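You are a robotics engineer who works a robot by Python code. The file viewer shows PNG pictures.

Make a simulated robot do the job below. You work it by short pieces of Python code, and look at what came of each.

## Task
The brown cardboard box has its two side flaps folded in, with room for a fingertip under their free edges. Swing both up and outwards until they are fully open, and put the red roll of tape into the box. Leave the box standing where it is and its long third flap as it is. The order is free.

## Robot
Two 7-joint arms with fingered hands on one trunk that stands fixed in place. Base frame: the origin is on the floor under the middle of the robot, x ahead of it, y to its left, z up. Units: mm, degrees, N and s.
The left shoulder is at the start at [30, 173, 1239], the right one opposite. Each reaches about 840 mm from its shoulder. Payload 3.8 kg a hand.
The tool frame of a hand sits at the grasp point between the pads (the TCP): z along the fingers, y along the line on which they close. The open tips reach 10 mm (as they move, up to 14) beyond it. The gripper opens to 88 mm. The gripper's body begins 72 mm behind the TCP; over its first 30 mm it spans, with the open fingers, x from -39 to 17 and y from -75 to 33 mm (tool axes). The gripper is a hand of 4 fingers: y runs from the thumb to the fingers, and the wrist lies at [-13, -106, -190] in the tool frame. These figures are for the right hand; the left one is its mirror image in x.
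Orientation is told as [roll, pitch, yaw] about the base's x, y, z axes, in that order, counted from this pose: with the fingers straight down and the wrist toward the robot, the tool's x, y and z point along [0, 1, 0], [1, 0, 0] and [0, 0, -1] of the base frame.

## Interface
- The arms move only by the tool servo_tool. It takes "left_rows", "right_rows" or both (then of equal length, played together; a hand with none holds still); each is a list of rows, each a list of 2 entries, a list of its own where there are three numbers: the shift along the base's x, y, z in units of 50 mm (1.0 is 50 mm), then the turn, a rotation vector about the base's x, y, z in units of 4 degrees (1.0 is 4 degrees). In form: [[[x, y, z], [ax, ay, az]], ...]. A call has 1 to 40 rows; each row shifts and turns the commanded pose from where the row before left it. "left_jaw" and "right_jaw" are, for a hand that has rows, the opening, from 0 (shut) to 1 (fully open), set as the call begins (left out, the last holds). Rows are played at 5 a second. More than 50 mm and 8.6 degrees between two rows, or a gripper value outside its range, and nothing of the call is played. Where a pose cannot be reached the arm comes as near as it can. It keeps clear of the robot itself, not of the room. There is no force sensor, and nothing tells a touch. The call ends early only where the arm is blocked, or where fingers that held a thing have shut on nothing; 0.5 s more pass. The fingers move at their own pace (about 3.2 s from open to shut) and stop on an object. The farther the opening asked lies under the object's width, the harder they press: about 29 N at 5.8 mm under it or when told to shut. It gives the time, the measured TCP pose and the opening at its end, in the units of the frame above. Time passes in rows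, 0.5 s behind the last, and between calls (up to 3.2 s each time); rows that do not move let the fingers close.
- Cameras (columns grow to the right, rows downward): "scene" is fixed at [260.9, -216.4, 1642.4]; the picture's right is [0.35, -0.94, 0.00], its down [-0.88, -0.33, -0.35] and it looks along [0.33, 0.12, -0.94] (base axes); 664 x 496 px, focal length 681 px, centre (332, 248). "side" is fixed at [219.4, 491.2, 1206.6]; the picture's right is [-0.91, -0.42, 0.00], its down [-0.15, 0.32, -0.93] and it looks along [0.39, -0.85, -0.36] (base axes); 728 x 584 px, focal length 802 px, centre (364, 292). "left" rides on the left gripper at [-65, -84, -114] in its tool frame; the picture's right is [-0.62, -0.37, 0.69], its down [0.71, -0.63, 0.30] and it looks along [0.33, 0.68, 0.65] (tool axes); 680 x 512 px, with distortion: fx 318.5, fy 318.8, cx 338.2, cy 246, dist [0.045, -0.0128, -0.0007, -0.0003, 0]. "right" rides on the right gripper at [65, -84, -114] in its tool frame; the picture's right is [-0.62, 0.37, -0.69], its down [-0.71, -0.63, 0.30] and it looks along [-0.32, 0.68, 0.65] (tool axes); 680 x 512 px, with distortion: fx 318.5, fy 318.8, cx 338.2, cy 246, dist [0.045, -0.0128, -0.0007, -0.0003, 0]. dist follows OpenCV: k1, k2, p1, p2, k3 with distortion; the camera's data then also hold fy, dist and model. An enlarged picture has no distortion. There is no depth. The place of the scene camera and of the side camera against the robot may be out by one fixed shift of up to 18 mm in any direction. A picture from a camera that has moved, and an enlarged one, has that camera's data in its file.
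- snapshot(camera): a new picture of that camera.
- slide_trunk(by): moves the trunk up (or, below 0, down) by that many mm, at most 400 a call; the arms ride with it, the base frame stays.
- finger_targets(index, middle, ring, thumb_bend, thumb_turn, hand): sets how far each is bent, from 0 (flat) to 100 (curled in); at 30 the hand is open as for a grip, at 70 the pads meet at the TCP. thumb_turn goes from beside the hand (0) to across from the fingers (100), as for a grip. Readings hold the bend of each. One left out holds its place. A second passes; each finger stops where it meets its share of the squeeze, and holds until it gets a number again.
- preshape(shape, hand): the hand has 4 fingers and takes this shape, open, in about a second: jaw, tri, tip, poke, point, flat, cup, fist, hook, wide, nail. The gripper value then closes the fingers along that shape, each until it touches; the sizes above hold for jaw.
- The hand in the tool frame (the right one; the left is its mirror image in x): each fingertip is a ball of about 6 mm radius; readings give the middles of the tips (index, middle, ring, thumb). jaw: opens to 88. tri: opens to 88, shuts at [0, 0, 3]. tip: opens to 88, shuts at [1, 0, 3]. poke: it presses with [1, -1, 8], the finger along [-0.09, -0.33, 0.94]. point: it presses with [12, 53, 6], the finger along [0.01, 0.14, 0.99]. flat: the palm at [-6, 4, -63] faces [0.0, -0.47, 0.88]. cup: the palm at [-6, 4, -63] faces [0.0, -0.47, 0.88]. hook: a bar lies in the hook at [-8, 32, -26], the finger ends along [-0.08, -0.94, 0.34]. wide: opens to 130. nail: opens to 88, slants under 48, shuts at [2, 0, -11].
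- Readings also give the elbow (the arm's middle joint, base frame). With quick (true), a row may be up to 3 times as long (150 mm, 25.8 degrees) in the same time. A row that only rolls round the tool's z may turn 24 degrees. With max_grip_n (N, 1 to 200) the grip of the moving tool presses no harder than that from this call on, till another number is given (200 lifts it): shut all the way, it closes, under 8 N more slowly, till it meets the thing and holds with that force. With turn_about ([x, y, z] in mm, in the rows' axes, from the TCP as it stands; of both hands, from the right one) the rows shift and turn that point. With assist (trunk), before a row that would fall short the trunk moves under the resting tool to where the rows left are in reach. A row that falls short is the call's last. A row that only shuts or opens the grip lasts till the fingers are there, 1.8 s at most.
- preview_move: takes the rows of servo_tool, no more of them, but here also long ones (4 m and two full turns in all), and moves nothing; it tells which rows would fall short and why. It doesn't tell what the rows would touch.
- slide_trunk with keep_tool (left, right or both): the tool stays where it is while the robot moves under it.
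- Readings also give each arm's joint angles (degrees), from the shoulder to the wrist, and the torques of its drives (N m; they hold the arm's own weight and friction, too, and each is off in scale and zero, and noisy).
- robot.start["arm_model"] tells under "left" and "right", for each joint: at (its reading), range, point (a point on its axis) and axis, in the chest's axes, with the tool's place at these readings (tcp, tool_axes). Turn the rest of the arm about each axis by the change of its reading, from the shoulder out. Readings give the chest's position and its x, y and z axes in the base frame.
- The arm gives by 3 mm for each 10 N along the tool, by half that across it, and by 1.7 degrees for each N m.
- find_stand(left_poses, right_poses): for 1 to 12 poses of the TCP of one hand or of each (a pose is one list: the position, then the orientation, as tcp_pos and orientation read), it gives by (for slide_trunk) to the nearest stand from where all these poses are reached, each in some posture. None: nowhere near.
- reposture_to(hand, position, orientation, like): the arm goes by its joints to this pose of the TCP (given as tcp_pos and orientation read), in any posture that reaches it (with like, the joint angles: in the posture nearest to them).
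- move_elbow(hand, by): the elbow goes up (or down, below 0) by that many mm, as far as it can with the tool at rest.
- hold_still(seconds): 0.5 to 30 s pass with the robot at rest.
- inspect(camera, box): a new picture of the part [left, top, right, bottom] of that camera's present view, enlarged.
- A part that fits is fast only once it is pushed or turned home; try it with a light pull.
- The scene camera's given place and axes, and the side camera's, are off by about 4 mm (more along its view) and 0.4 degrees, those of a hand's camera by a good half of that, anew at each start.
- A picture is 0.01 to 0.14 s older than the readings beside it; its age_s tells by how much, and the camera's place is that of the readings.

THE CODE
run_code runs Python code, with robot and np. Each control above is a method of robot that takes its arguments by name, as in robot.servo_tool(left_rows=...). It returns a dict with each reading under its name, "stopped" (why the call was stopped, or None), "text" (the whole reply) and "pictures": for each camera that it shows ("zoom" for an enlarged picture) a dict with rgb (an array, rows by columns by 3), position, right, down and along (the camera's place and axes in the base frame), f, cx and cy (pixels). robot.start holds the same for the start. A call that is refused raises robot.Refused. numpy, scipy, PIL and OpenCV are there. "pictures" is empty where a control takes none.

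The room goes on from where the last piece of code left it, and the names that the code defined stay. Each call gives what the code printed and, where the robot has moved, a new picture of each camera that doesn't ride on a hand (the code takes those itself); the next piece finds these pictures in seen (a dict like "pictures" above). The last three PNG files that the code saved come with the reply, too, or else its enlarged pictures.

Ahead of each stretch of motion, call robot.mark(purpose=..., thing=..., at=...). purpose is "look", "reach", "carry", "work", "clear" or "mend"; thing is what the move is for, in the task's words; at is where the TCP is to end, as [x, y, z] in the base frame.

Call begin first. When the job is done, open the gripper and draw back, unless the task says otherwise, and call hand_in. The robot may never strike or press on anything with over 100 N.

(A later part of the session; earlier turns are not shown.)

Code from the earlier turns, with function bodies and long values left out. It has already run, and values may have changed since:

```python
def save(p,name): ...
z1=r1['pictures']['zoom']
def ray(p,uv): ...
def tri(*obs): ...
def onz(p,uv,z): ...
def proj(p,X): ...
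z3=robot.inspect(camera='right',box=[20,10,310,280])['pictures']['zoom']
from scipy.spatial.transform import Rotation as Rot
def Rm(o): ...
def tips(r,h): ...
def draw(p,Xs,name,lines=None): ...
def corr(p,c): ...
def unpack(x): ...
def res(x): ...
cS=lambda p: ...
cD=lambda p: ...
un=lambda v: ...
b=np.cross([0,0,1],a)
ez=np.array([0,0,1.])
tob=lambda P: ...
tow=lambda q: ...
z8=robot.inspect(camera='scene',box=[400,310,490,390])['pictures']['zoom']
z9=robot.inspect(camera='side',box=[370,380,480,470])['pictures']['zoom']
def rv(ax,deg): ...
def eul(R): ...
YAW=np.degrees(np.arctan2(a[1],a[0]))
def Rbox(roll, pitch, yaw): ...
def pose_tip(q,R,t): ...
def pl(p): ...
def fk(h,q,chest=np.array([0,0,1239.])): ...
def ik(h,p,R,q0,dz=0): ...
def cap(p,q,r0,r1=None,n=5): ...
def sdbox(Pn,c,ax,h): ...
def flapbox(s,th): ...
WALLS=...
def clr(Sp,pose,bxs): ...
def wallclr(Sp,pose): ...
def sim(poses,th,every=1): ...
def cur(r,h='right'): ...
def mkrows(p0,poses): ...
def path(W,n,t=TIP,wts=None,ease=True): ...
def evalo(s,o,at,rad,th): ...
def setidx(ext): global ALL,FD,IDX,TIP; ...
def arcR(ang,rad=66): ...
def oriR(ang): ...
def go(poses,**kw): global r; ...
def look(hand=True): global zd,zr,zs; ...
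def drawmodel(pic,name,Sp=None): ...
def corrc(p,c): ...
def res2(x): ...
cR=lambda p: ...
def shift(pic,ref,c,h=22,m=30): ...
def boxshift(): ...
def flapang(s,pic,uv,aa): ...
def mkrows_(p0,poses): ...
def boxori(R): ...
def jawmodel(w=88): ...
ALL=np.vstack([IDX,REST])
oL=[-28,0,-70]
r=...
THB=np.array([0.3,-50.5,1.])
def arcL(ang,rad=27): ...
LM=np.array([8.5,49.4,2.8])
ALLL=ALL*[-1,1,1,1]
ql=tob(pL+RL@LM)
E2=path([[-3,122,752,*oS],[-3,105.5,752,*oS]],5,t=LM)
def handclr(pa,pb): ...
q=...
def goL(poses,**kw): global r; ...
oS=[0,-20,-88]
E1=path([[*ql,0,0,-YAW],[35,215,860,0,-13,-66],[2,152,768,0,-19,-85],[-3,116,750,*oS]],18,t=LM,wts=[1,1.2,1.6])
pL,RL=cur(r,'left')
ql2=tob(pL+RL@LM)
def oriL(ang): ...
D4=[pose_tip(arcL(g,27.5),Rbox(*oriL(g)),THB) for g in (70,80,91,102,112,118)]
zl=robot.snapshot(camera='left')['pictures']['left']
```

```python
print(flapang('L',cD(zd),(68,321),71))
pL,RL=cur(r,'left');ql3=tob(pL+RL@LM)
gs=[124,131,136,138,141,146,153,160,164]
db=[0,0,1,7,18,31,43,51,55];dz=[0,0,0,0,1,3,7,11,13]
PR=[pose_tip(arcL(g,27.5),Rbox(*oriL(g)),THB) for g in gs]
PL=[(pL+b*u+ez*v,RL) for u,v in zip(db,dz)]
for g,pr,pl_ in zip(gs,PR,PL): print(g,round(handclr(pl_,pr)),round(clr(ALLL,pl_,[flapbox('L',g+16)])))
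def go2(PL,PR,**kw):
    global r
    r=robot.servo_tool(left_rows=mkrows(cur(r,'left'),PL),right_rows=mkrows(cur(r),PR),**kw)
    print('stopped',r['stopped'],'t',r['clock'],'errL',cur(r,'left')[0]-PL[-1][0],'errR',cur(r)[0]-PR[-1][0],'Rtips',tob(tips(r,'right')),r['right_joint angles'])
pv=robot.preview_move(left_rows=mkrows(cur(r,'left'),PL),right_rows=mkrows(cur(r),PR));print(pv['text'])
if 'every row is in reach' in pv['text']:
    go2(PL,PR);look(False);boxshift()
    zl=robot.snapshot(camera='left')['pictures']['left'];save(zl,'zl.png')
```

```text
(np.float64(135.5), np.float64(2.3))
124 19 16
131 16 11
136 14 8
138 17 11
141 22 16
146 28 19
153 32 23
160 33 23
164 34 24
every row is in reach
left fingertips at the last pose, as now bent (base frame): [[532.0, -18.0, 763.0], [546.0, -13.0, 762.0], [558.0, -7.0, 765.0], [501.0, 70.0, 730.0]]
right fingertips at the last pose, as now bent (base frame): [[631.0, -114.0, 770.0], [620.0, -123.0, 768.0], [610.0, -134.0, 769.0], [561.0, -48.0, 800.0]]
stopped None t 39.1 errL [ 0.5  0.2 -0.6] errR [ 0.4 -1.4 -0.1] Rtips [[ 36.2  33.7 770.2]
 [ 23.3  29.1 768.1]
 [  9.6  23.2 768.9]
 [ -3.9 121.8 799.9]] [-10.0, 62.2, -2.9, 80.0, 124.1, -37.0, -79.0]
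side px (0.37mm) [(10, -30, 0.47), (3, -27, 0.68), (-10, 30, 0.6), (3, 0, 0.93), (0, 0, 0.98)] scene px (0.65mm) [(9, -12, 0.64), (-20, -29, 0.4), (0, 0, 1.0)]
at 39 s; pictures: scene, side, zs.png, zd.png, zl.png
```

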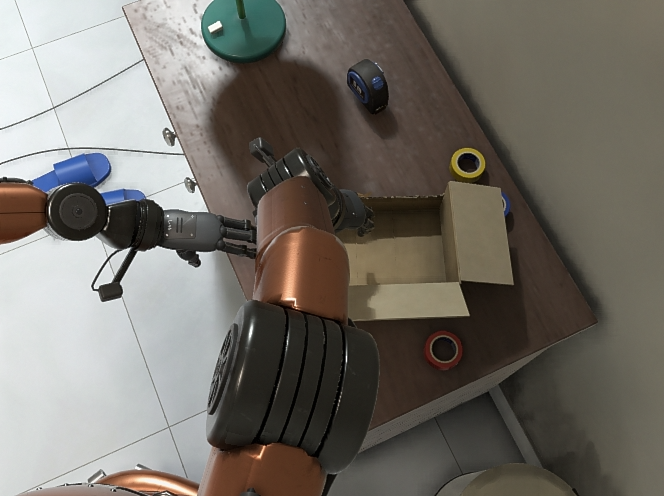

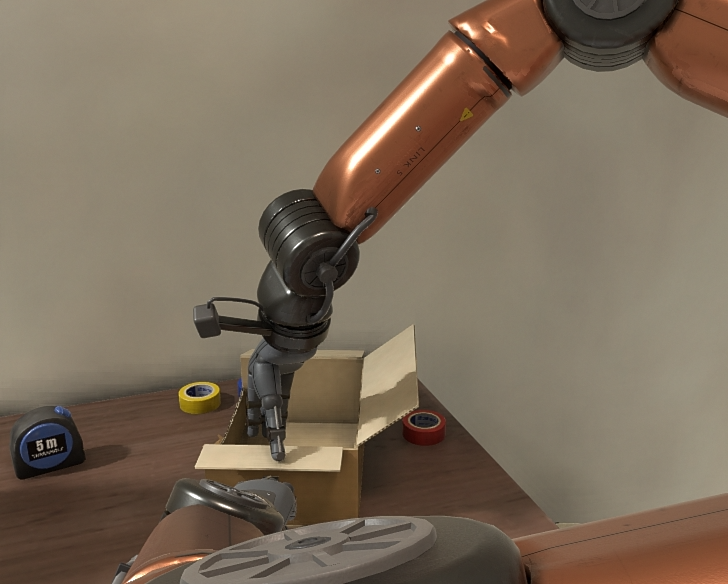

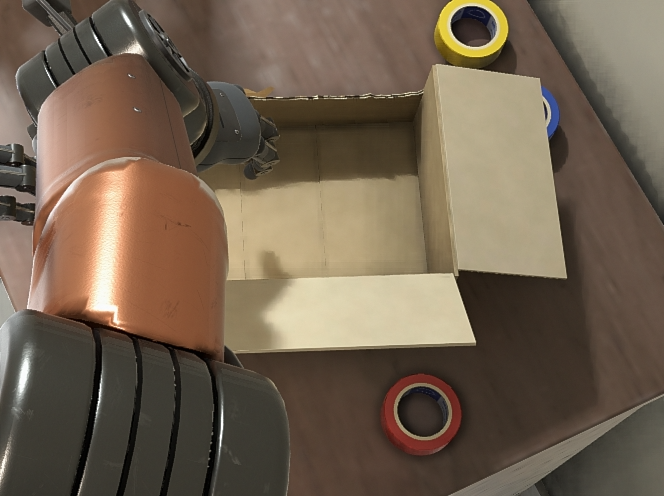

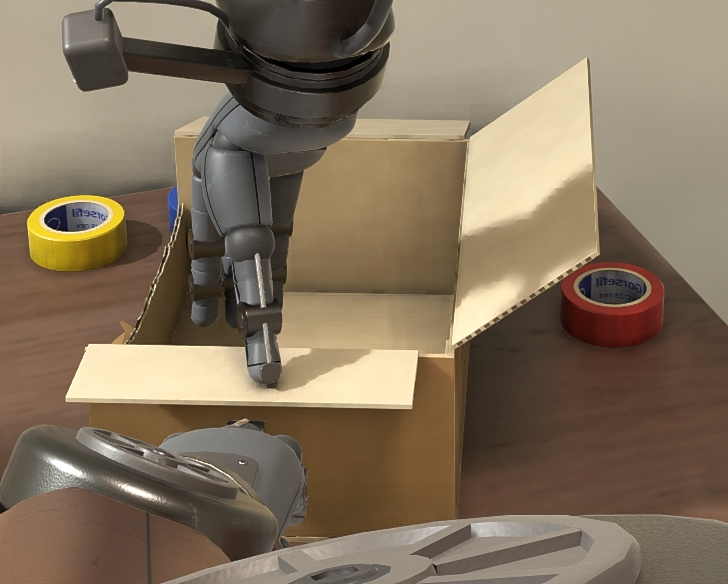

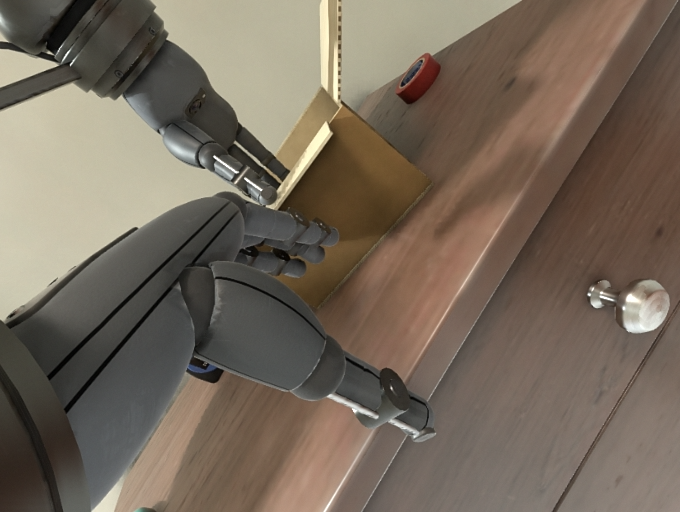

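```python
print(flapang('L',cD(zd),(66,401),71),flapang('L',cD(zd),(412,406),-60))
Z8=cS(z8);Z9=cD(z9);Tp,e=tri((Z8,(325.5,243)),(Z9,(360,264)),(cR(z3),(355,452)));print(Tp,tob(Tp),e)
Tq=tob(Tp);GP=np.array([-3,0,0.])
oG=[0,0,-30]
F0=[pose_tip(arcL(g,27),Rbox(*oriL(g)),THB) for g in (169,174,175)]
qs=tob(F0[-1][0]+F0[-1][1]@GP);print(qs)
def mkF1(qs,os): return path([[*qs,*os],[5,68,835,-10,0,-64],[-60,5,874,-3,0,-48],[-150,-82,868,0,0,-33],[-174,-98,820,*oG],[-163,-92,762,*oG]],22,t=GP,wts=[1.3,1,1,1.2,1.3])
F1=mkF1(qs,oriL(175))
F2=path([[-163,-92,762,*oG],[Tq[0]-4,Tq[1]-2,740,*oG],[Tq[0],Tq[1],729,*oG],[Tq[0],Tq[1],717,*oG]],7,t=GP)
OB=WALLS+[flapbox('L',190),flapbox('R',198)]
def tapeclr(Sp,p):
    W=tob(p[0]+Sp[:,:3]@p[1].T);d=np.stack([np.linalg.norm(W[:,:2]-Tq[:2],axis=1)-25.4,W[:,2]-721],1)
    return (np.linalg.norm(np.maximum(d,0),axis=1)+np.minimum(d.max(1),0)-Sp[:,3]).min()
A74=np.vstack(jawmodel(74))
for p in F1+F2: print(tob(p[0]),'box %.0f long %.0f tape %.0f room %.0f'%(clr(A74,p,OB),clr(A74,p,[flapbox('G',0)]),tapeclr(A74,p),wallclr(A74,p)))
print(robot.preview_move(right_rows=mkrows(cur(r),F0+F1+F2))['text'])
G1=path([[Tq[0],Tq[1],717,*oG],[Tq[0]-4,Tq[1]-2,738,*oG],[-166,-94,772,*oG],[-174,-98,830,*oG],[-135,-80,878,*oG],[-40,-32,862,*oG],[5,-12,800,*oG],[8,-10,735,*oG]],24,t=GP)
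print(robot.preview_move(right_rows=mkrows_(cur(r),F1[::2]+F2[::2]+G1))['text'])
```

```text
(np.float64(181.0), np.float64(1.7)) (np.float64(179.0), np.float64(1.5))
[ 507.4 -290.5  719.8] [-144.   -82.1  719.8] [0.4 0.1 0.4]
[ 11.2  76.6 781.6]
[ 13.9  77.6 787.5] box 1 long 67 tape 164 room 253
[ 13.6  77.1 796.3] box 9 long 68 tape 168 room 253
[ 12.6  75.8 807.9] box 19 long 69 tape 172 room 253
[ 10.9  73.4 821.2] box 30 long 71 tape 177 room 251
[  8.1  69.8 833.9] box 41 long 73 tape 181 room 248
[  1.8  63.  845.5] box 50 long 73 tape 183 room 243
[-12.6  49.2 858.1] box 62 long 70 tape 179 room 235
[-33.3  29.9 868.8] box 72 long 63 tape 172 room 224
[-54.8   9.9 874. ] box 74 long 52 tape 164 room 213
[-74.7  -9.5 873.9] box 71 long 38 tape 155 room 202
[-96.8 -31.7 873.1] box 71 long 30 tape 147 room 190
[-118.5  -53.1  871.7] box 70 long 36 tape 143 room 179
[-137.1  -70.3  869.8] box 72 long 31 tape 141 room 170
[-151.   -81.4  866.9] box 75 long 27 tape 138 room 165
[-163.3  -89.6  851.3] box 69 long 11 tape 122 room 163
[-171.1  -94.6  830.4] box 62 long 7 tape 101 room 161
[-172.4  -95.4  813.5] box 57 long 5 tape 84 room 161
[-171.6  -95.1  798.9] box 53 long 2 tape 69 room 161
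[-169.7  -94.1  786.1] box 48 long 1 tape 57 room 161
[-166.9  -92.5  775.5] box 45 long 1 tape 46 room 161
[-163.9  -90.8  767.3] box 42 long 0 tape 38 room 162
[-161.5  -89.4  762. ] box 39 long -1 tape 33 room 162
[-158.9  -88.   759.1] box 36 long -2 tape 30 room 163
[-154.4  -85.6  753.6] box 32 long -1 tape 26 room 163
[-149.5  -83.1  745.9] box 27 long 1 tape 20 room 164
[-145.1  -80.9  737.3] box 22 long 6 tape 15 room 164
[-142.5  -79.5  728.4] box 19 long 11 tape 12 room 164
[-142.5  -79.5  721.1] box 19 long 17 tape 11 room 164
[-142.5  -79.5  717. ] box 19 long 20 tape 11 room 164
every row is in reach
right fingertips at the last pose, as now bent (base frame): [[559.0, -287.0, 715.0], [557.0, -302.0, 714.0], [556.0, -316.0, 717.0], [458.0, -279.0, 715.0]]
every row is in reach
right fingertips at the last pose, as now bent (base frame): [[672.0, -163.0, 733.0], [670.0, -178.0, 732.0], [669.0, -192.0, 735.0], [571.0, -155.0, 734.0]]
at 39 s; pictures: scene, side
```

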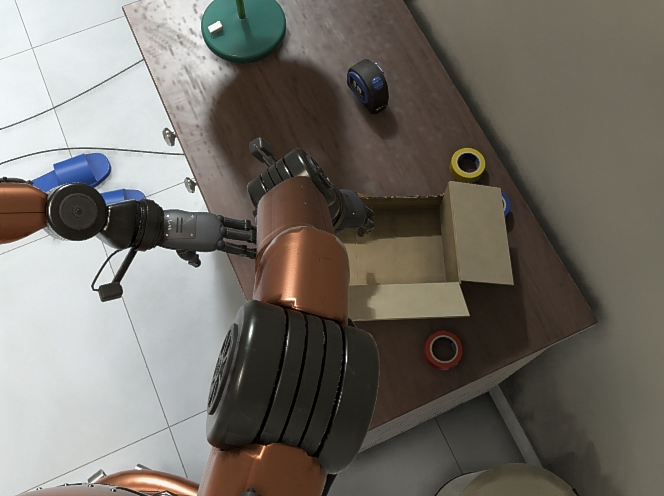

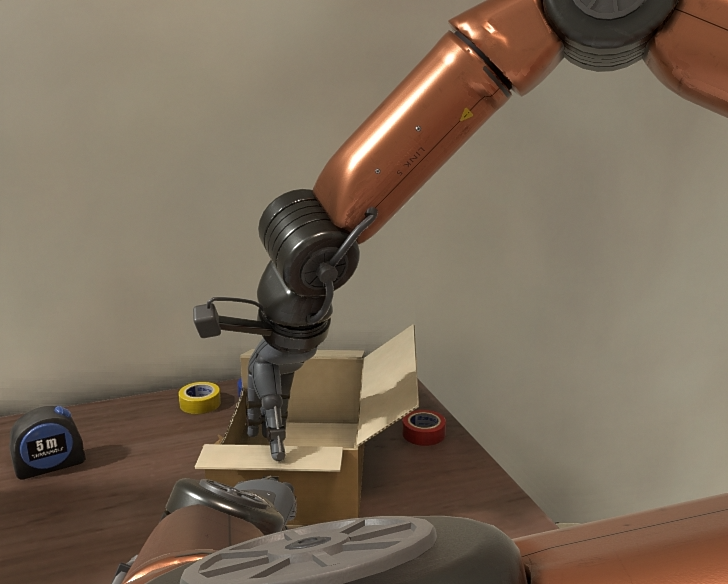

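```python
F0=[pose_tip(arcL(g,27),Rbox(*oriL(g)),THB) for g in (170,176,179)]
qs=tob(F0[-1][0]+F0[-1][1]@GP)
def mkF1(qs,os,oG): return path([[*qs,*os],[5,68,835,-10,0,-64],[-65,5,874,-3,0,-46],[-165,-78,866,0,0,oG[2]-4],[-198,-98,815,*oG],[-190,-96,760,*oG]],22,t=GP,wts=[1.3,1,1,1.2,1.3])
def mkF2(q,oG): return path([[*q,*oG],[Tq[0]-22,Tq[1]-7,741,*oG],[Tq[0]-4,Tq[1]-1.3,729,*oG],[Tq[0],Tq[1],717,*oG]],9,t=GP,wts=[1,1.2,1.5])
A76=np.vstack(jawmodel(76))
for yw in(-10,-20,-30):
    oG=[0,0,yw];F1=mkF1(qs,oriL(179),oG);F2=mkF2([-190,-96,760],oG)
    print(yw,'long',[round(clr(A76,p,[flapbox('G',0)])) for p in F1+F2]);print(' tape',[round(tapeclr(A76,p)) for p in F2],'box',[round(clr(A76,p,OB)) for p in F2])
    print(robot.preview_move(right_rows=mkrows(cur(r),F0+F1+F2))['text'].split('\n')[0])
```

```text
-10 long [67, 68, 69, 70, 72, 72, 69, 61, 48, 34, 32, 37, 26, 20, 9, 11, 15, 18, 21, 24, 26, 26, 24, 20, 17, 15, 14, 13, 16, 19, 21]
 tape [27, 22, 17, 11, 8, 10, 11, 12, 12] box [59, 53, 46, 38, 28, 21, 18, 17, 17]
every row is in reach
-20 long [67, 68, 69, 70, 72, 72, 69, 61, 48, 34, 32, 34, 25, 20, 10, 12, 16, 18, 21, 24, 25, 25, 23, 19, 16, 15, 13, 13, 15, 18, 20]
 tape [27, 22, 17, 11, 8, 10, 11, 12, 12] box [60, 54, 46, 38, 29, 22, 19, 17, 17]
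every row is in reach
-30 long [67, 68, 69, 70, 72, 72, 69, 61, 48, 34, 31, 31, 25, 20, 13, 17, 21, 21, 24, 25, 25, 25, 23, 19, 16, 14, 13, 12, 15, 18, 20]
 tape [27, 22, 17, 11, 9, 11, 12, 12, 12] box [62, 56, 49, 40, 31, 24, 21, 19, 19]
every row is in reach
at 39 s; pictures: scene, side
```

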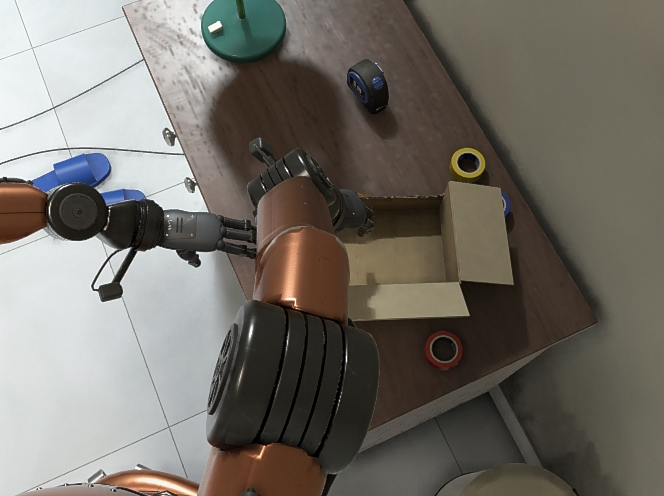

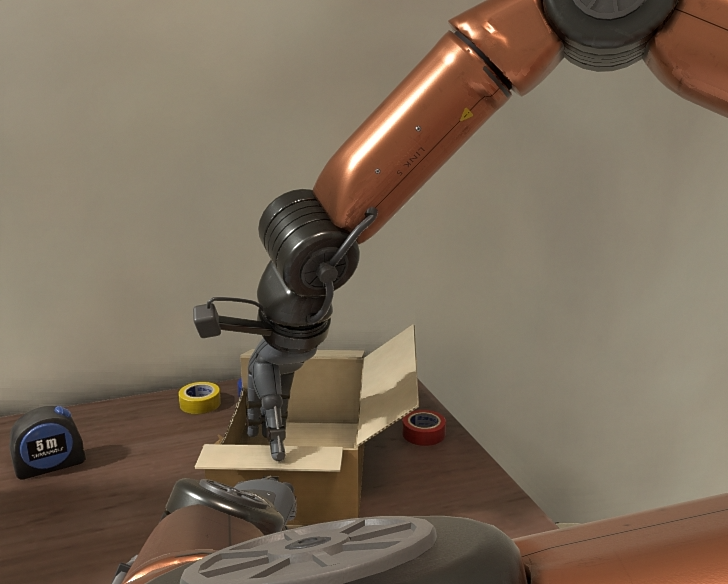

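```python
go(F0);look(False);boxshift()
oG=[0,0,-25]
p,R=cur(r);qs=tob(p+R@GP)
F1=path([[*qs,*oriL(179)],[5,68,835,-10,0,-64],[-65,5,874,-3,0,-46],[-172,-84,868,0,0,-29],[-202,-102,818,*oG],[-190,-96,760,*oG]],22,t=GP,wts=[1.2,1,1,1.3,1.3])
print([round(clr(A76,p,[flapbox('G',0)])) for p in F1])
pL,RL=cur(r,'left');ql4=tob(pL+RL@LM)
PL=path([[*ql4,0,-20,-89],[0,275,790,0,-18,-80]],10,t=LM);PL+=[PL[-1]]*(len(F1)-len(PL))
pv=robot.preview_move(left_rows=mkrows(cur(r,'left'),PL),right_rows=mkrows(cur(r),F1));print(pv['text'])
s_=shift(zs,z1,(474,344))
if 'every row is in reach' in pv['text'] and abs(s_[0])<4:
    robot.mark(purpose='reach',thing='red roll of tape',at=[float(v) for v in pose_tip([Tq[0],Tq[1],717],Rbox(*oG),GP)[0]])
    go2(PL,F1,right_jaw=0.84);print(r['right_fingertips'],r['right_grip_width']);look();boxshift()
```

```text
stopped None t 40.0 err [ 0.7  1.1 -0.7] [-0.1  0.2 -0.1] tips(box) [ 37.2  35.8 764. ]
q [-11.2, 63.4, -4.1, 79.7, 123.1, -37.0, -76.9] tq [-4.03, -20.85, 2.69, -3.33, -0.29, 0.1, 0.12] bend [30.0, 30.0, 30.0, 30.0, 97.0] w 87.9 chest [1.6, 0.7, 1058.8] elbow [331.7, -159.3, 1188.6]
side px (0.37mm) [(0, -30, 0.48), (3, -26, 0.68), (-6, 29, 0.61), (3, 0, 0.94), (0, 0, 0.99)] scene px (0.65mm) [(-15, -22, 0.63), (28, -23, 0.32), (0, 0, 1.0)]
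[68, 69, 70, 71, 73, 71, 67, 57, 43, 31, 36, 29, 25, 22, 18, 21, 23, 23, 25, 26, 25, 25]
every row is in reach
left fingertips at the last pose, as now bent (base frame): [[493.0, 88.0, 790.0], [505.0, 94.0, 789.0], [517.0, 102.0, 792.0], [447.0, 170.0, 760.0]]
right fingertips at the last pose, as now bent (base frame): [[520.0, -314.0, 759.0], [519.0, -329.0, 758.0], [520.0, -343.0, 761.0], [419.0, -315.0, 759.0]]
stopped None t 44.8 errL [-1.   0.2 -0.9] errR [-1.3  0.8  0.6] Rtips [[-149.5 -105.3  756.9]
 [-154.4 -118.9  757.8]
 [-160.8 -131.   761. ]
 [-230.1  -73.5  758.2]] [37.2, 42.4, 10.7, 117.9, 9.4, -22.5, -46.2]
[[4.9, 42.0, 3.7], [-9.5, 43.2, 2.8], [-23.2, 42.5, -0.4], [-0.1, -44.5, 2.4]] 75.8
side px (0.37mm) [(0, -8, 0.69), (-9, 21, 0.62), (-6, 30, 0.61), (2, 0, 0.98), (0, 0, 1.0)] scene px (0.65mm) [(0, 2, 0.97), (-26, 6, 0.57), (0, 0, 0.99)]
at 45 s; pictures: scene, side, zs.png, zd.png, zr.png
```

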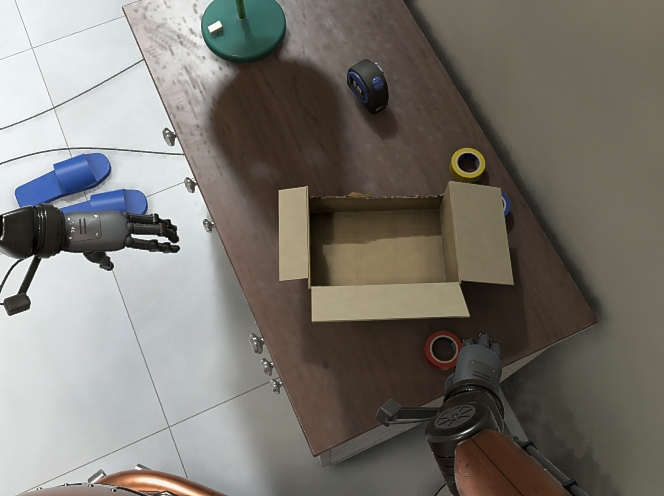

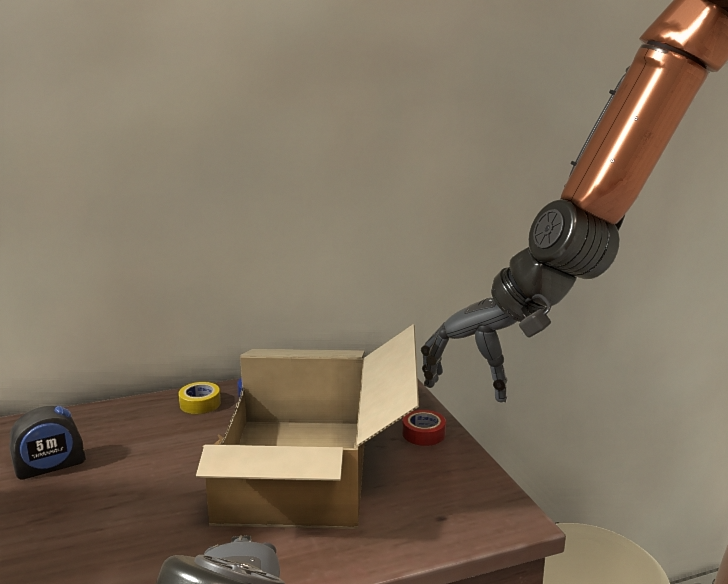

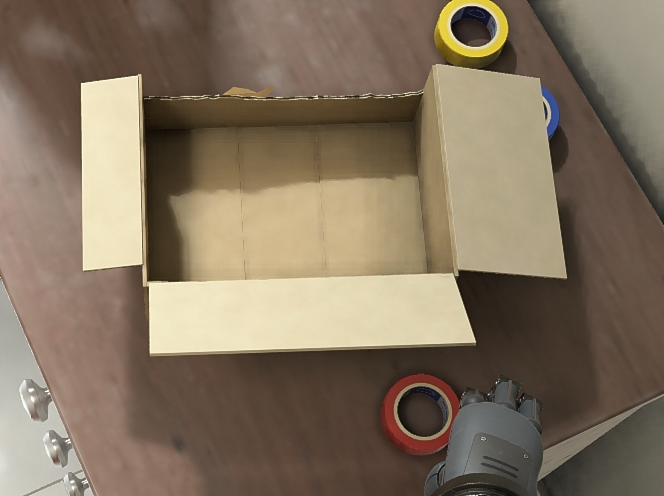

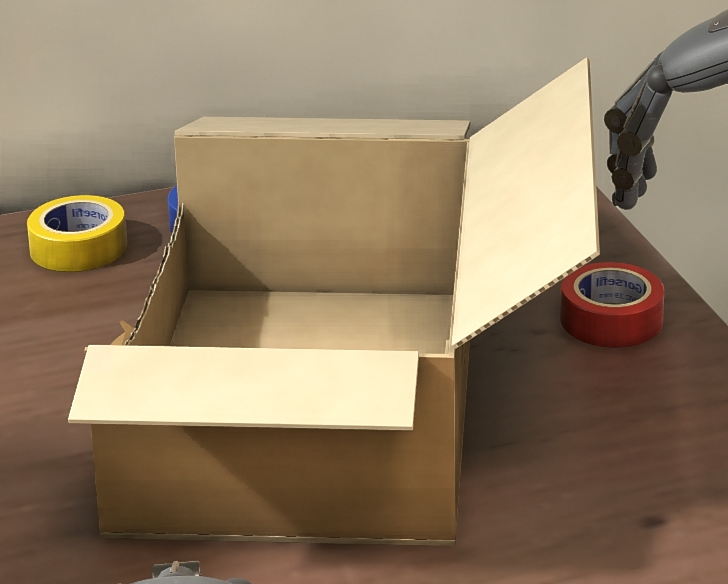

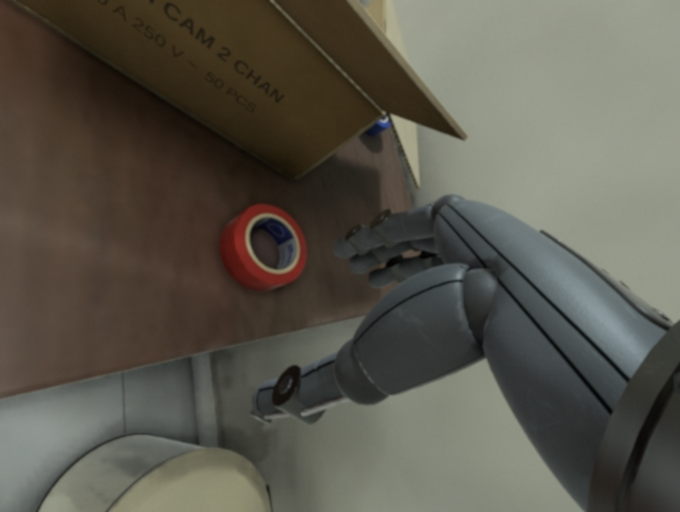

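```python
print(flapang('L',cD(zd),(68,421),71))
print(proj(cR(zr),Tp));Tp2,e=tri((Z8,(325.5,243)),(Z9,(360,264)),(cR(zr),(273,243)));print(tob(Tp2),e)
Tq=tob(Tp2)
p,R=cur(r);F2=mkF2(tob(p+R@GP),oG)
pv=robot.preview_move(right_rows=mkrows(cur(r),F2));print(pv['text'])
if e.max()<3 and 'every row is in reach' in pv['text']:
    go(F2);print(tob(tips(r,'right')))
    zt=robot.inspect(camera='side',box=[340,310,530,462])['pictures']['zoom'];save(zt,'zt.png')
    zr=robot.snapshot(camera='right')['pictures']['right'];save(zr,'zr.png')
```

```text
(np.float64(195.5), np.float64(0.9))
[[271.5 242.8]]
[-143.9  -82.7  719.7] [0.2 0.2 0.4]
every row is in reach
right fingertips at the last pose, as now bent (base frame): [[551.0, -286.0, 713.0], [551.0, -300.0, 714.0], [551.0, -314.0, 717.0], [465.0, -286.0, 714.0]]
stopped None t 47.1 err [ 1.6  0.1 -0.7] [0. 0. 0.] tips(box) [-101.   -93.8  712.6]
q [32.0, 53.0, 9.9, 108.4, 15.4, -24.4, -49.6] tq [-3.68, -19.91, 5.23, -1.46, -0.24, -0.32, 0.13] bend [37.0, 36.0, 37.0, 36.0, 98.0] w 75.8 chest [0.6, 0.7, 1057.5] elbow [268.8, -362.2, 1165.7]
[[-101.   -93.8  712.6]
 [-106.  -107.3  713.5]
 [-112.4 -119.4  716.7]
 [-181.5  -61.8  713.9]]
at 47 s; pictures: scene, side, zt.png, zr.png
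```

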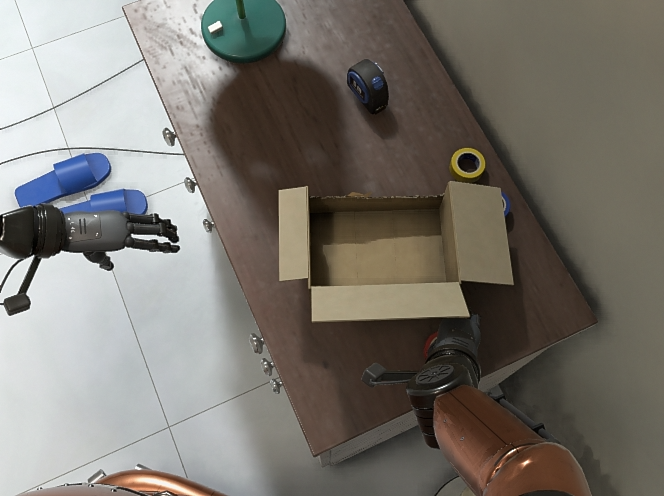

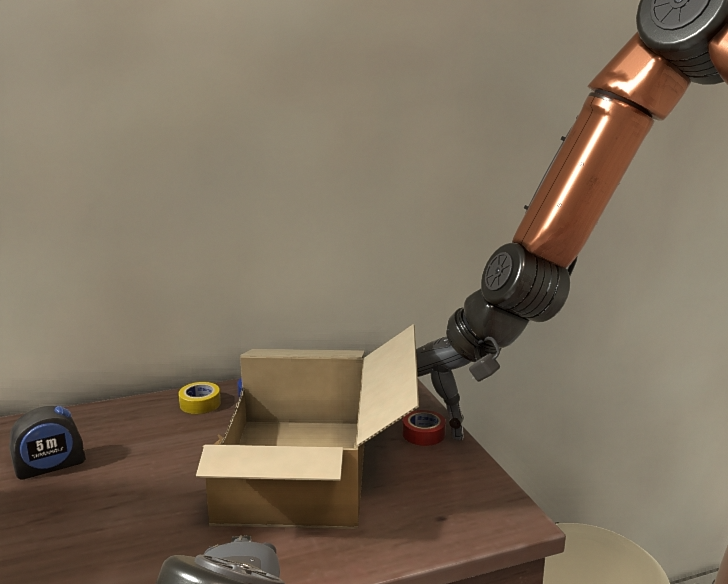

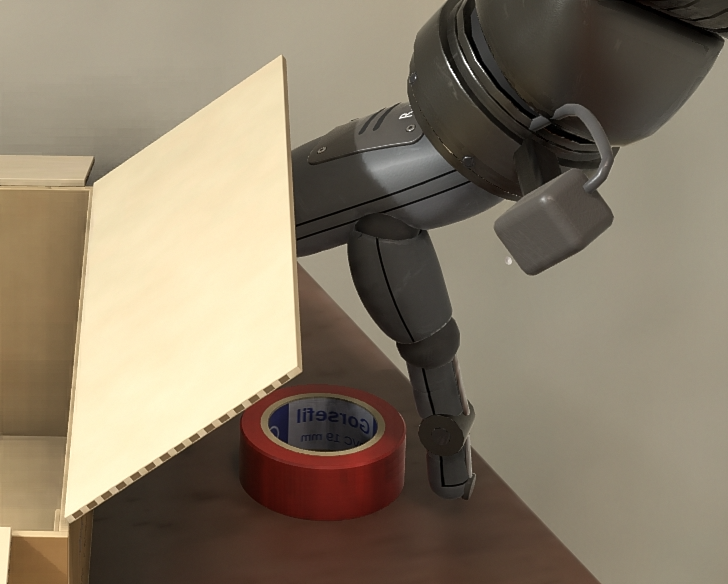

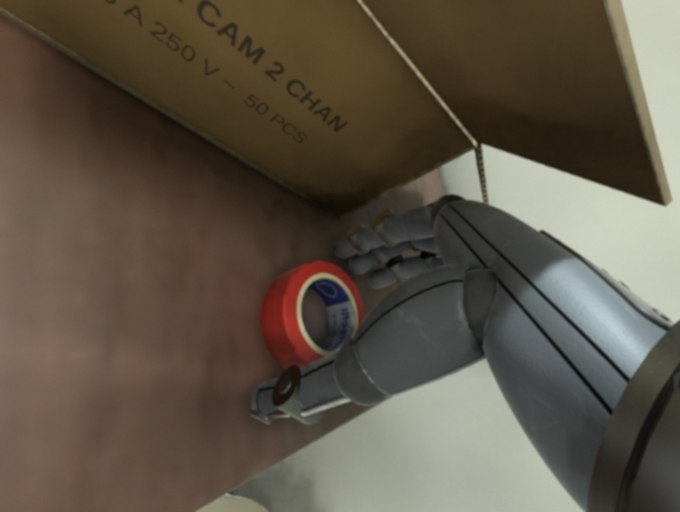

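```python
r=robot.servo_tool(right_rows=[[[0,0,0],[0,0,0]]],right_jaw=0.0,max_grip_n=10)
print(r['stopped'],r['clock'],r['right_grip_width'],r['right_bend'],r['right_fingertips'],tob(tips(r,'right')),r['right_tcp_pos'])
zt=robot.inspect(camera='side',box=[340,310,530,462])['pictures']['zoom'];save(zt,'zt.png')
zr=robot.snapshot(camera='right')['pictures']['right'];save(zr,'zr.png')
```

```text
None 49.8 43.7 [54.0, 52.0, 59.0, 47.0, 100.0] [[4.6, 23.7, 3.4], [-8.1, 24.5, 3.0], [-23.3, 18.3, 0.6], [-0.1, -32.7, 2.4]] [[-117.8  -86.2  713.1]
 [-122.4  -98.   713.5]
 [-134.4 -109.2  715.9]
 [-170.9  -66.6  714.1]] [509.3, -287.8, 716.5]
at 50 s; pictures: scene, side, zt.png, zr.png
```

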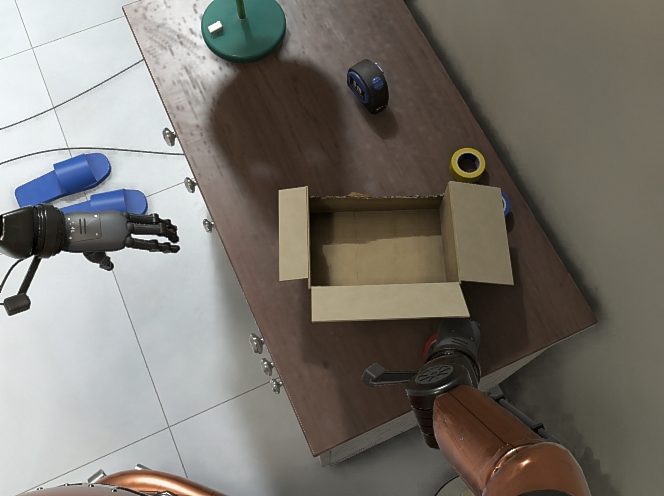

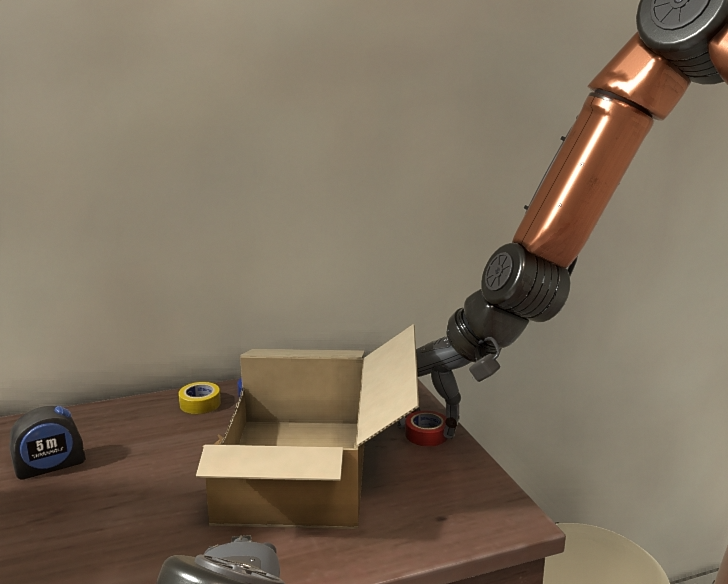

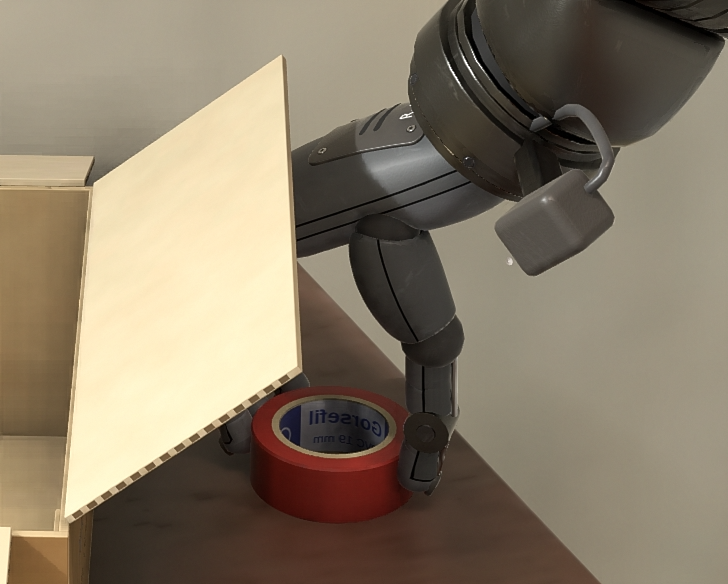

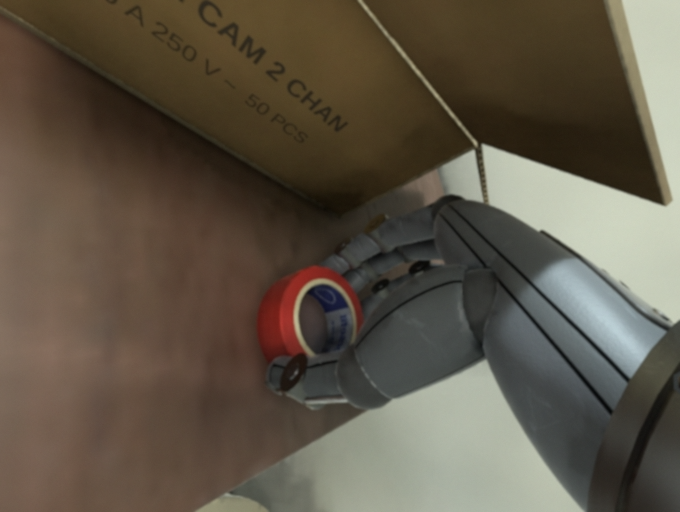

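```python
A50=np.vstack(jawmodel(50)+(np.array([[16*np.cos(t),-4+16*np.sin(t),6,11] for t in np.arange(0,6.28,.52)]),))
p,R=cur(r);qg=tob(p);Z0=np.zeros(3)
G1=path([[*qg,*oG],[qg[0]-7,qg[1],727,*oG],[-170,-80,744,*oG]],5,t=Z0)
G2=path([[-170,-80,744,*oG],[-190,-78,785,*oG],[-188,-74,838,*oG],[-140,-60,878,*oG],[-50,-30,860,*oG],[2,-12,800,*oG],[8,-10,738,*oG]],20,t=Z0,wts=[1.2,1.1,1,1,1,1.3])
G3=path([[8,-10,738,*oG],[8,-10,721,*oG]],4,t=Z0)
print('long',[round(clr(A50,p,[flapbox('G',0)])) for p in G1+G2+G3]);print('box',[round(clr(A50,p,OB)) for p in G1+G2+G3],clr(A76,G3[-1],OB))
pv=robot.preview_move(right_rows=mkrows(cur(r),G1+G2+G3));print(pv['text'])
robot.mark(purpose='carry',thing='red roll of tape',at=[float(v) for v in G3[-1][0]])
go(G1);print(r['right_fingertips'])
zt=robot.inspect(camera='side',box=[340,310,530,462])['pictures']['zoom'];save(zt,'zt.png')
zr=robot.snapshot(camera='right')['pictures']['right'];save(zr,'zr.png')
```

```text
long [17, 15, 14, 15, 17, 16, 18, 21, 21, 17, 16, 19, 23, 24, 22, 32, 40, 41, 40, 40, 39, 42, 39, 35, 30, 28, 24, 19, 17]
box [28, 33, 41, 49, 54, 58, 64, 71, 74, 77, 85, 90, 88, 80, 66, 57, 49, 40, 38, 28, 22, 20, 19, 19, 19, 19, 19, 19, 19] 10.027939340989683
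every row is in reach
right fingertips at the last pose, as now bent (base frame): [[644.0, -163.0, 717.0], [645.0, -177.0, 718.0], [638.0, -191.0, 721.0], [587.0, -165.0, 718.0]]
stopped None t 51.2 err [-0.   0.7 -1.4] [-0.  -0.1  0. ] tips(box) [-146.3  -85.2  739.2]
q [34.9, 46.4, 11.0, 115.9, 13.1, -24.9, -48.4] tq [-3.02, -18.5, 5.51, -2.04, -0.18, -0.43, 0.1] bend [54.0, 53.0, 59.0, 47.0, 100.0] w 43.7 chest [0.6, 0.7, 1057.5] elbow [245.2, -376.1, 1194.8]
[[4.6, 23.7, 3.4], [-8.1, 24.5, 3.0], [-23.3, 18.3, 0.6], [-0.1, -32.7, 2.4]]
at 51 s; pictures: scene, side, zt.png, zr.png
```

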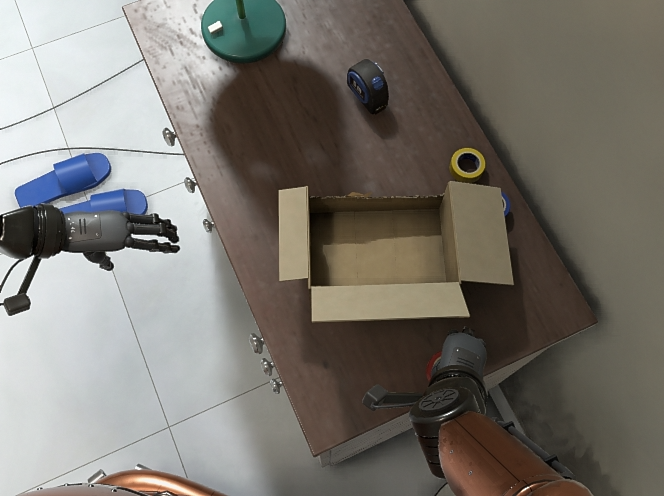

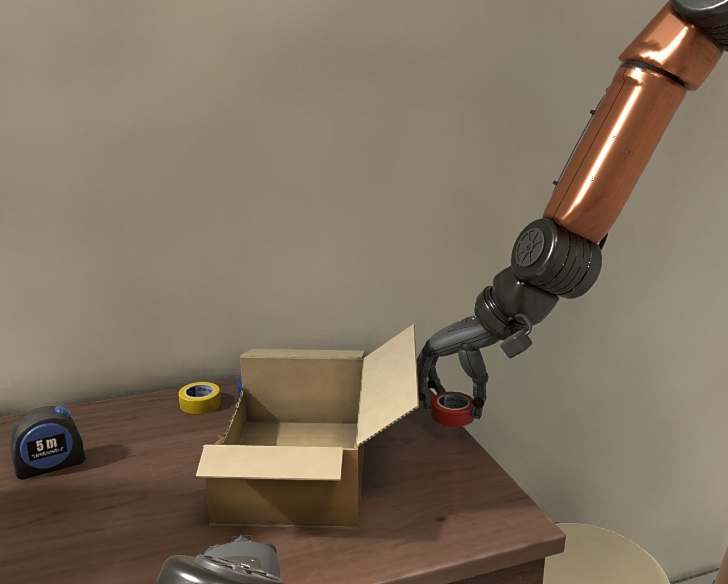

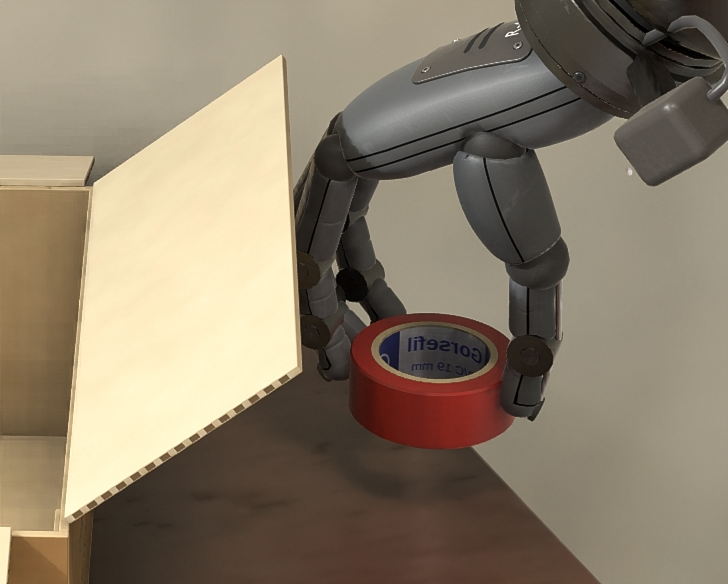

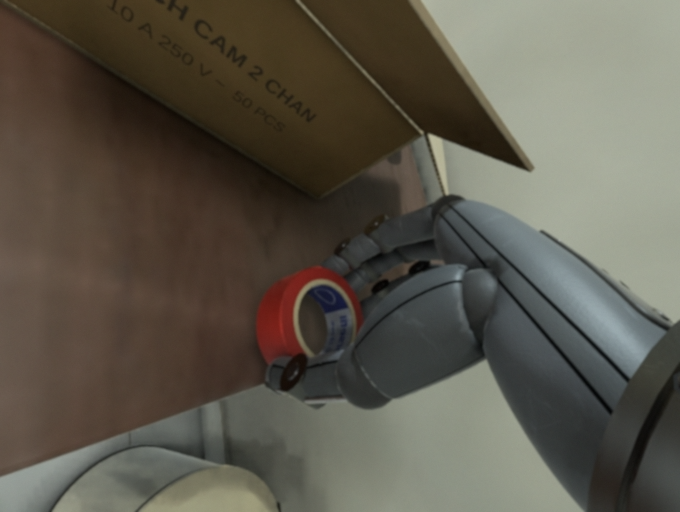

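```python
p,R=cur(r)
G2=path([[*tob(p),*oG],[-191,-78,785,*oG],[-190,-74,838,*oG],[-140,-60,879,*oG],[-50,-30,860,*oG],[2,-12,800,*oG],[8,-10,734,*oG]],21,t=Z0,wts=[1.2,1.2,1.1,1,1,1.3])
go(G2);print(r['right_fingertips']);look();boxshift()
```

```text
stopped None t 55.9 err [ 0.2 -1.7  1.5] [0. 0. 0.] tips(box) [ 30.1 -16.8 731.4]
q [-1.6, 63.8, -10.7, 86.1, 45.8, -11.5, -51.8] tq [-4.32, -21.94, 3.05, -3.03, -0.16, -0.46, 0.04] bend [54.0, 53.0, 59.0, 47.0, 100.0] w 43.7 chest [0.7, 0.8, 1057.7] elbow [334.7, -209.5, 1165.8]
[[4.9, 22.7, 4.1], [-8.1, 24.5, 3.0], [-23.3, 18.3, 0.6], [-0.1, -32.7, 2.4]]
side px (0.37mm) [(0, -8, 0.69), (-8, 21, 0.62), (-4, 22, 0.62), (2, 1, 0.98), (1, 25, 0.63)] scene px (0.65mm) [(0, 1, 0.84), (-26, 6, 0.57), (0, 0, 0.99)]
at 56 s; pictures: scene, side, zs.png, zd.png, zr.png
```

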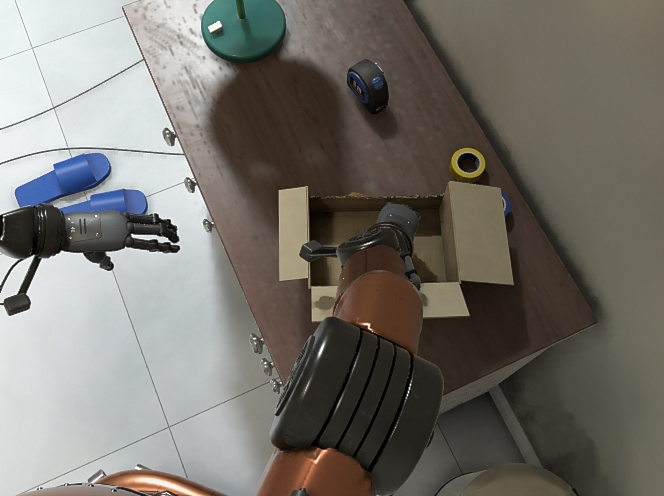

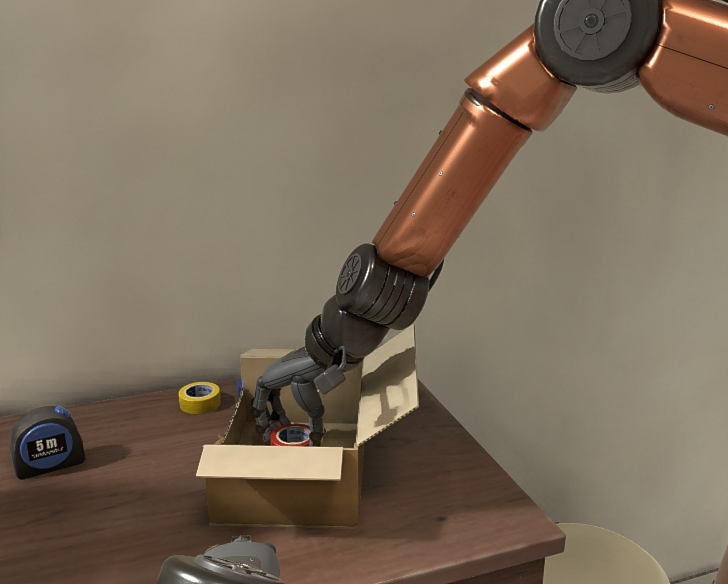

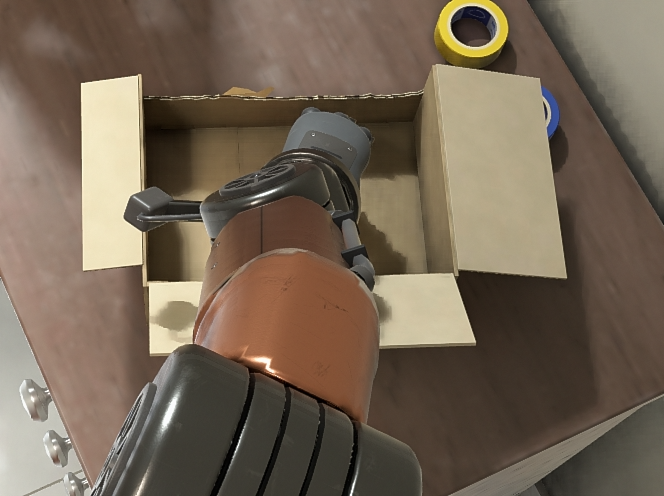

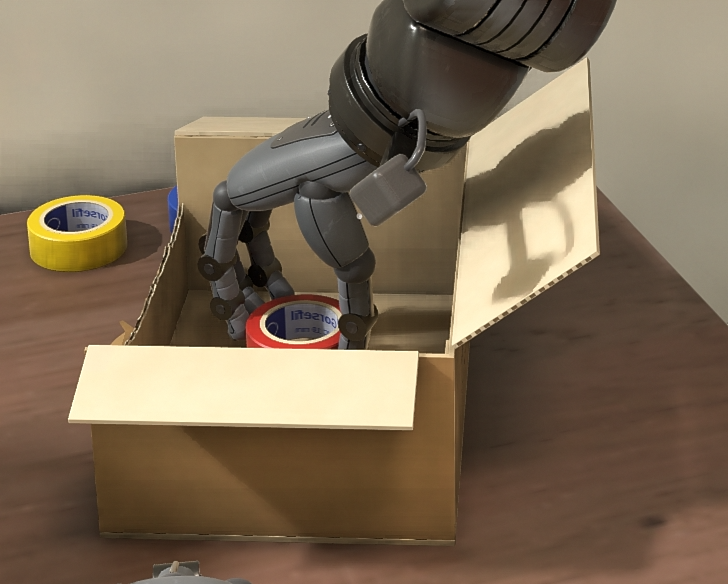

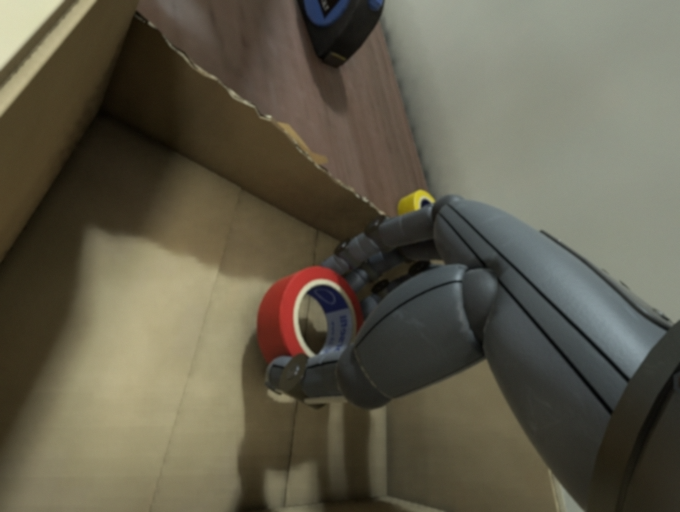

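```python
f1=tri((cS(zs),(416,121)),(cD(zd),(188,291)));f2=tri((cS(zs),(238,127)),(cR(zr),(243,188)));print(f1,f2)
p,R=cur(r)
G3=path([[*tob(p),*oG],[7.5,-11,719.5,*oG]],4,t=Z0)
if abs(f1[0][2]-704)<3:
    go(G3)
    robot.mark(purpose='clear',thing='red roll of tape',at=[float(v) for v in tow([-110,-60,925])])
    r=robot.servo_tool(right_rows=[[[0,0,0],[0,0,0]]],right_jaw=0.8)
    print(r['stopped'],r['right_grip_width'],r['right_fingertips'],r['right_tcp_pos']);look();boxshift()
```

```text
(array([ 712.7, -224.8,  702.8]), array([0.1, 0.1])) (array([ 660.3, -106.7,  710.5]), array([0.4, 0.4]))
stopped None t 56.9 err [-0.8 -0.9  1.5] [-0.  -0.1  0. ] tips(box) [ 29.1 -16.7 716.9]
q [0.3, 65.7, -8.8, 85.1, 43.6, -13.0, -51.2] tq [-4.2, -21.28, 3.22, -2.95, -0.13, -0.34, 0.16] bend [54.0, 53.0, 59.0, 47.0, 100.0] w 43.7 chest [0.6, 0.7, 1057.7] elbow [339.5, -213.9, 1152.4]
None 70.7 [[5.5, 40.3, 3.0], [-9.2, 41.0, 3.1], [-23.6, 40.8, 0.3], [-0.3, -41.9, 3.0]] [619.6, -167.8, 720.8]
side px (0.37mm) [(0, -8, 0.69), (-10, 21, 0.62), (-4, 22, 0.62), (2, 1, 0.98), (2, 30, 0.46)] scene px (0.65mm) [(0, 2, 0.97), (-26, 6, 0.57), (0, 0, 0.99)]
at 58 s; pictures: scene, side, zs.png, zd.png, zr.png
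```

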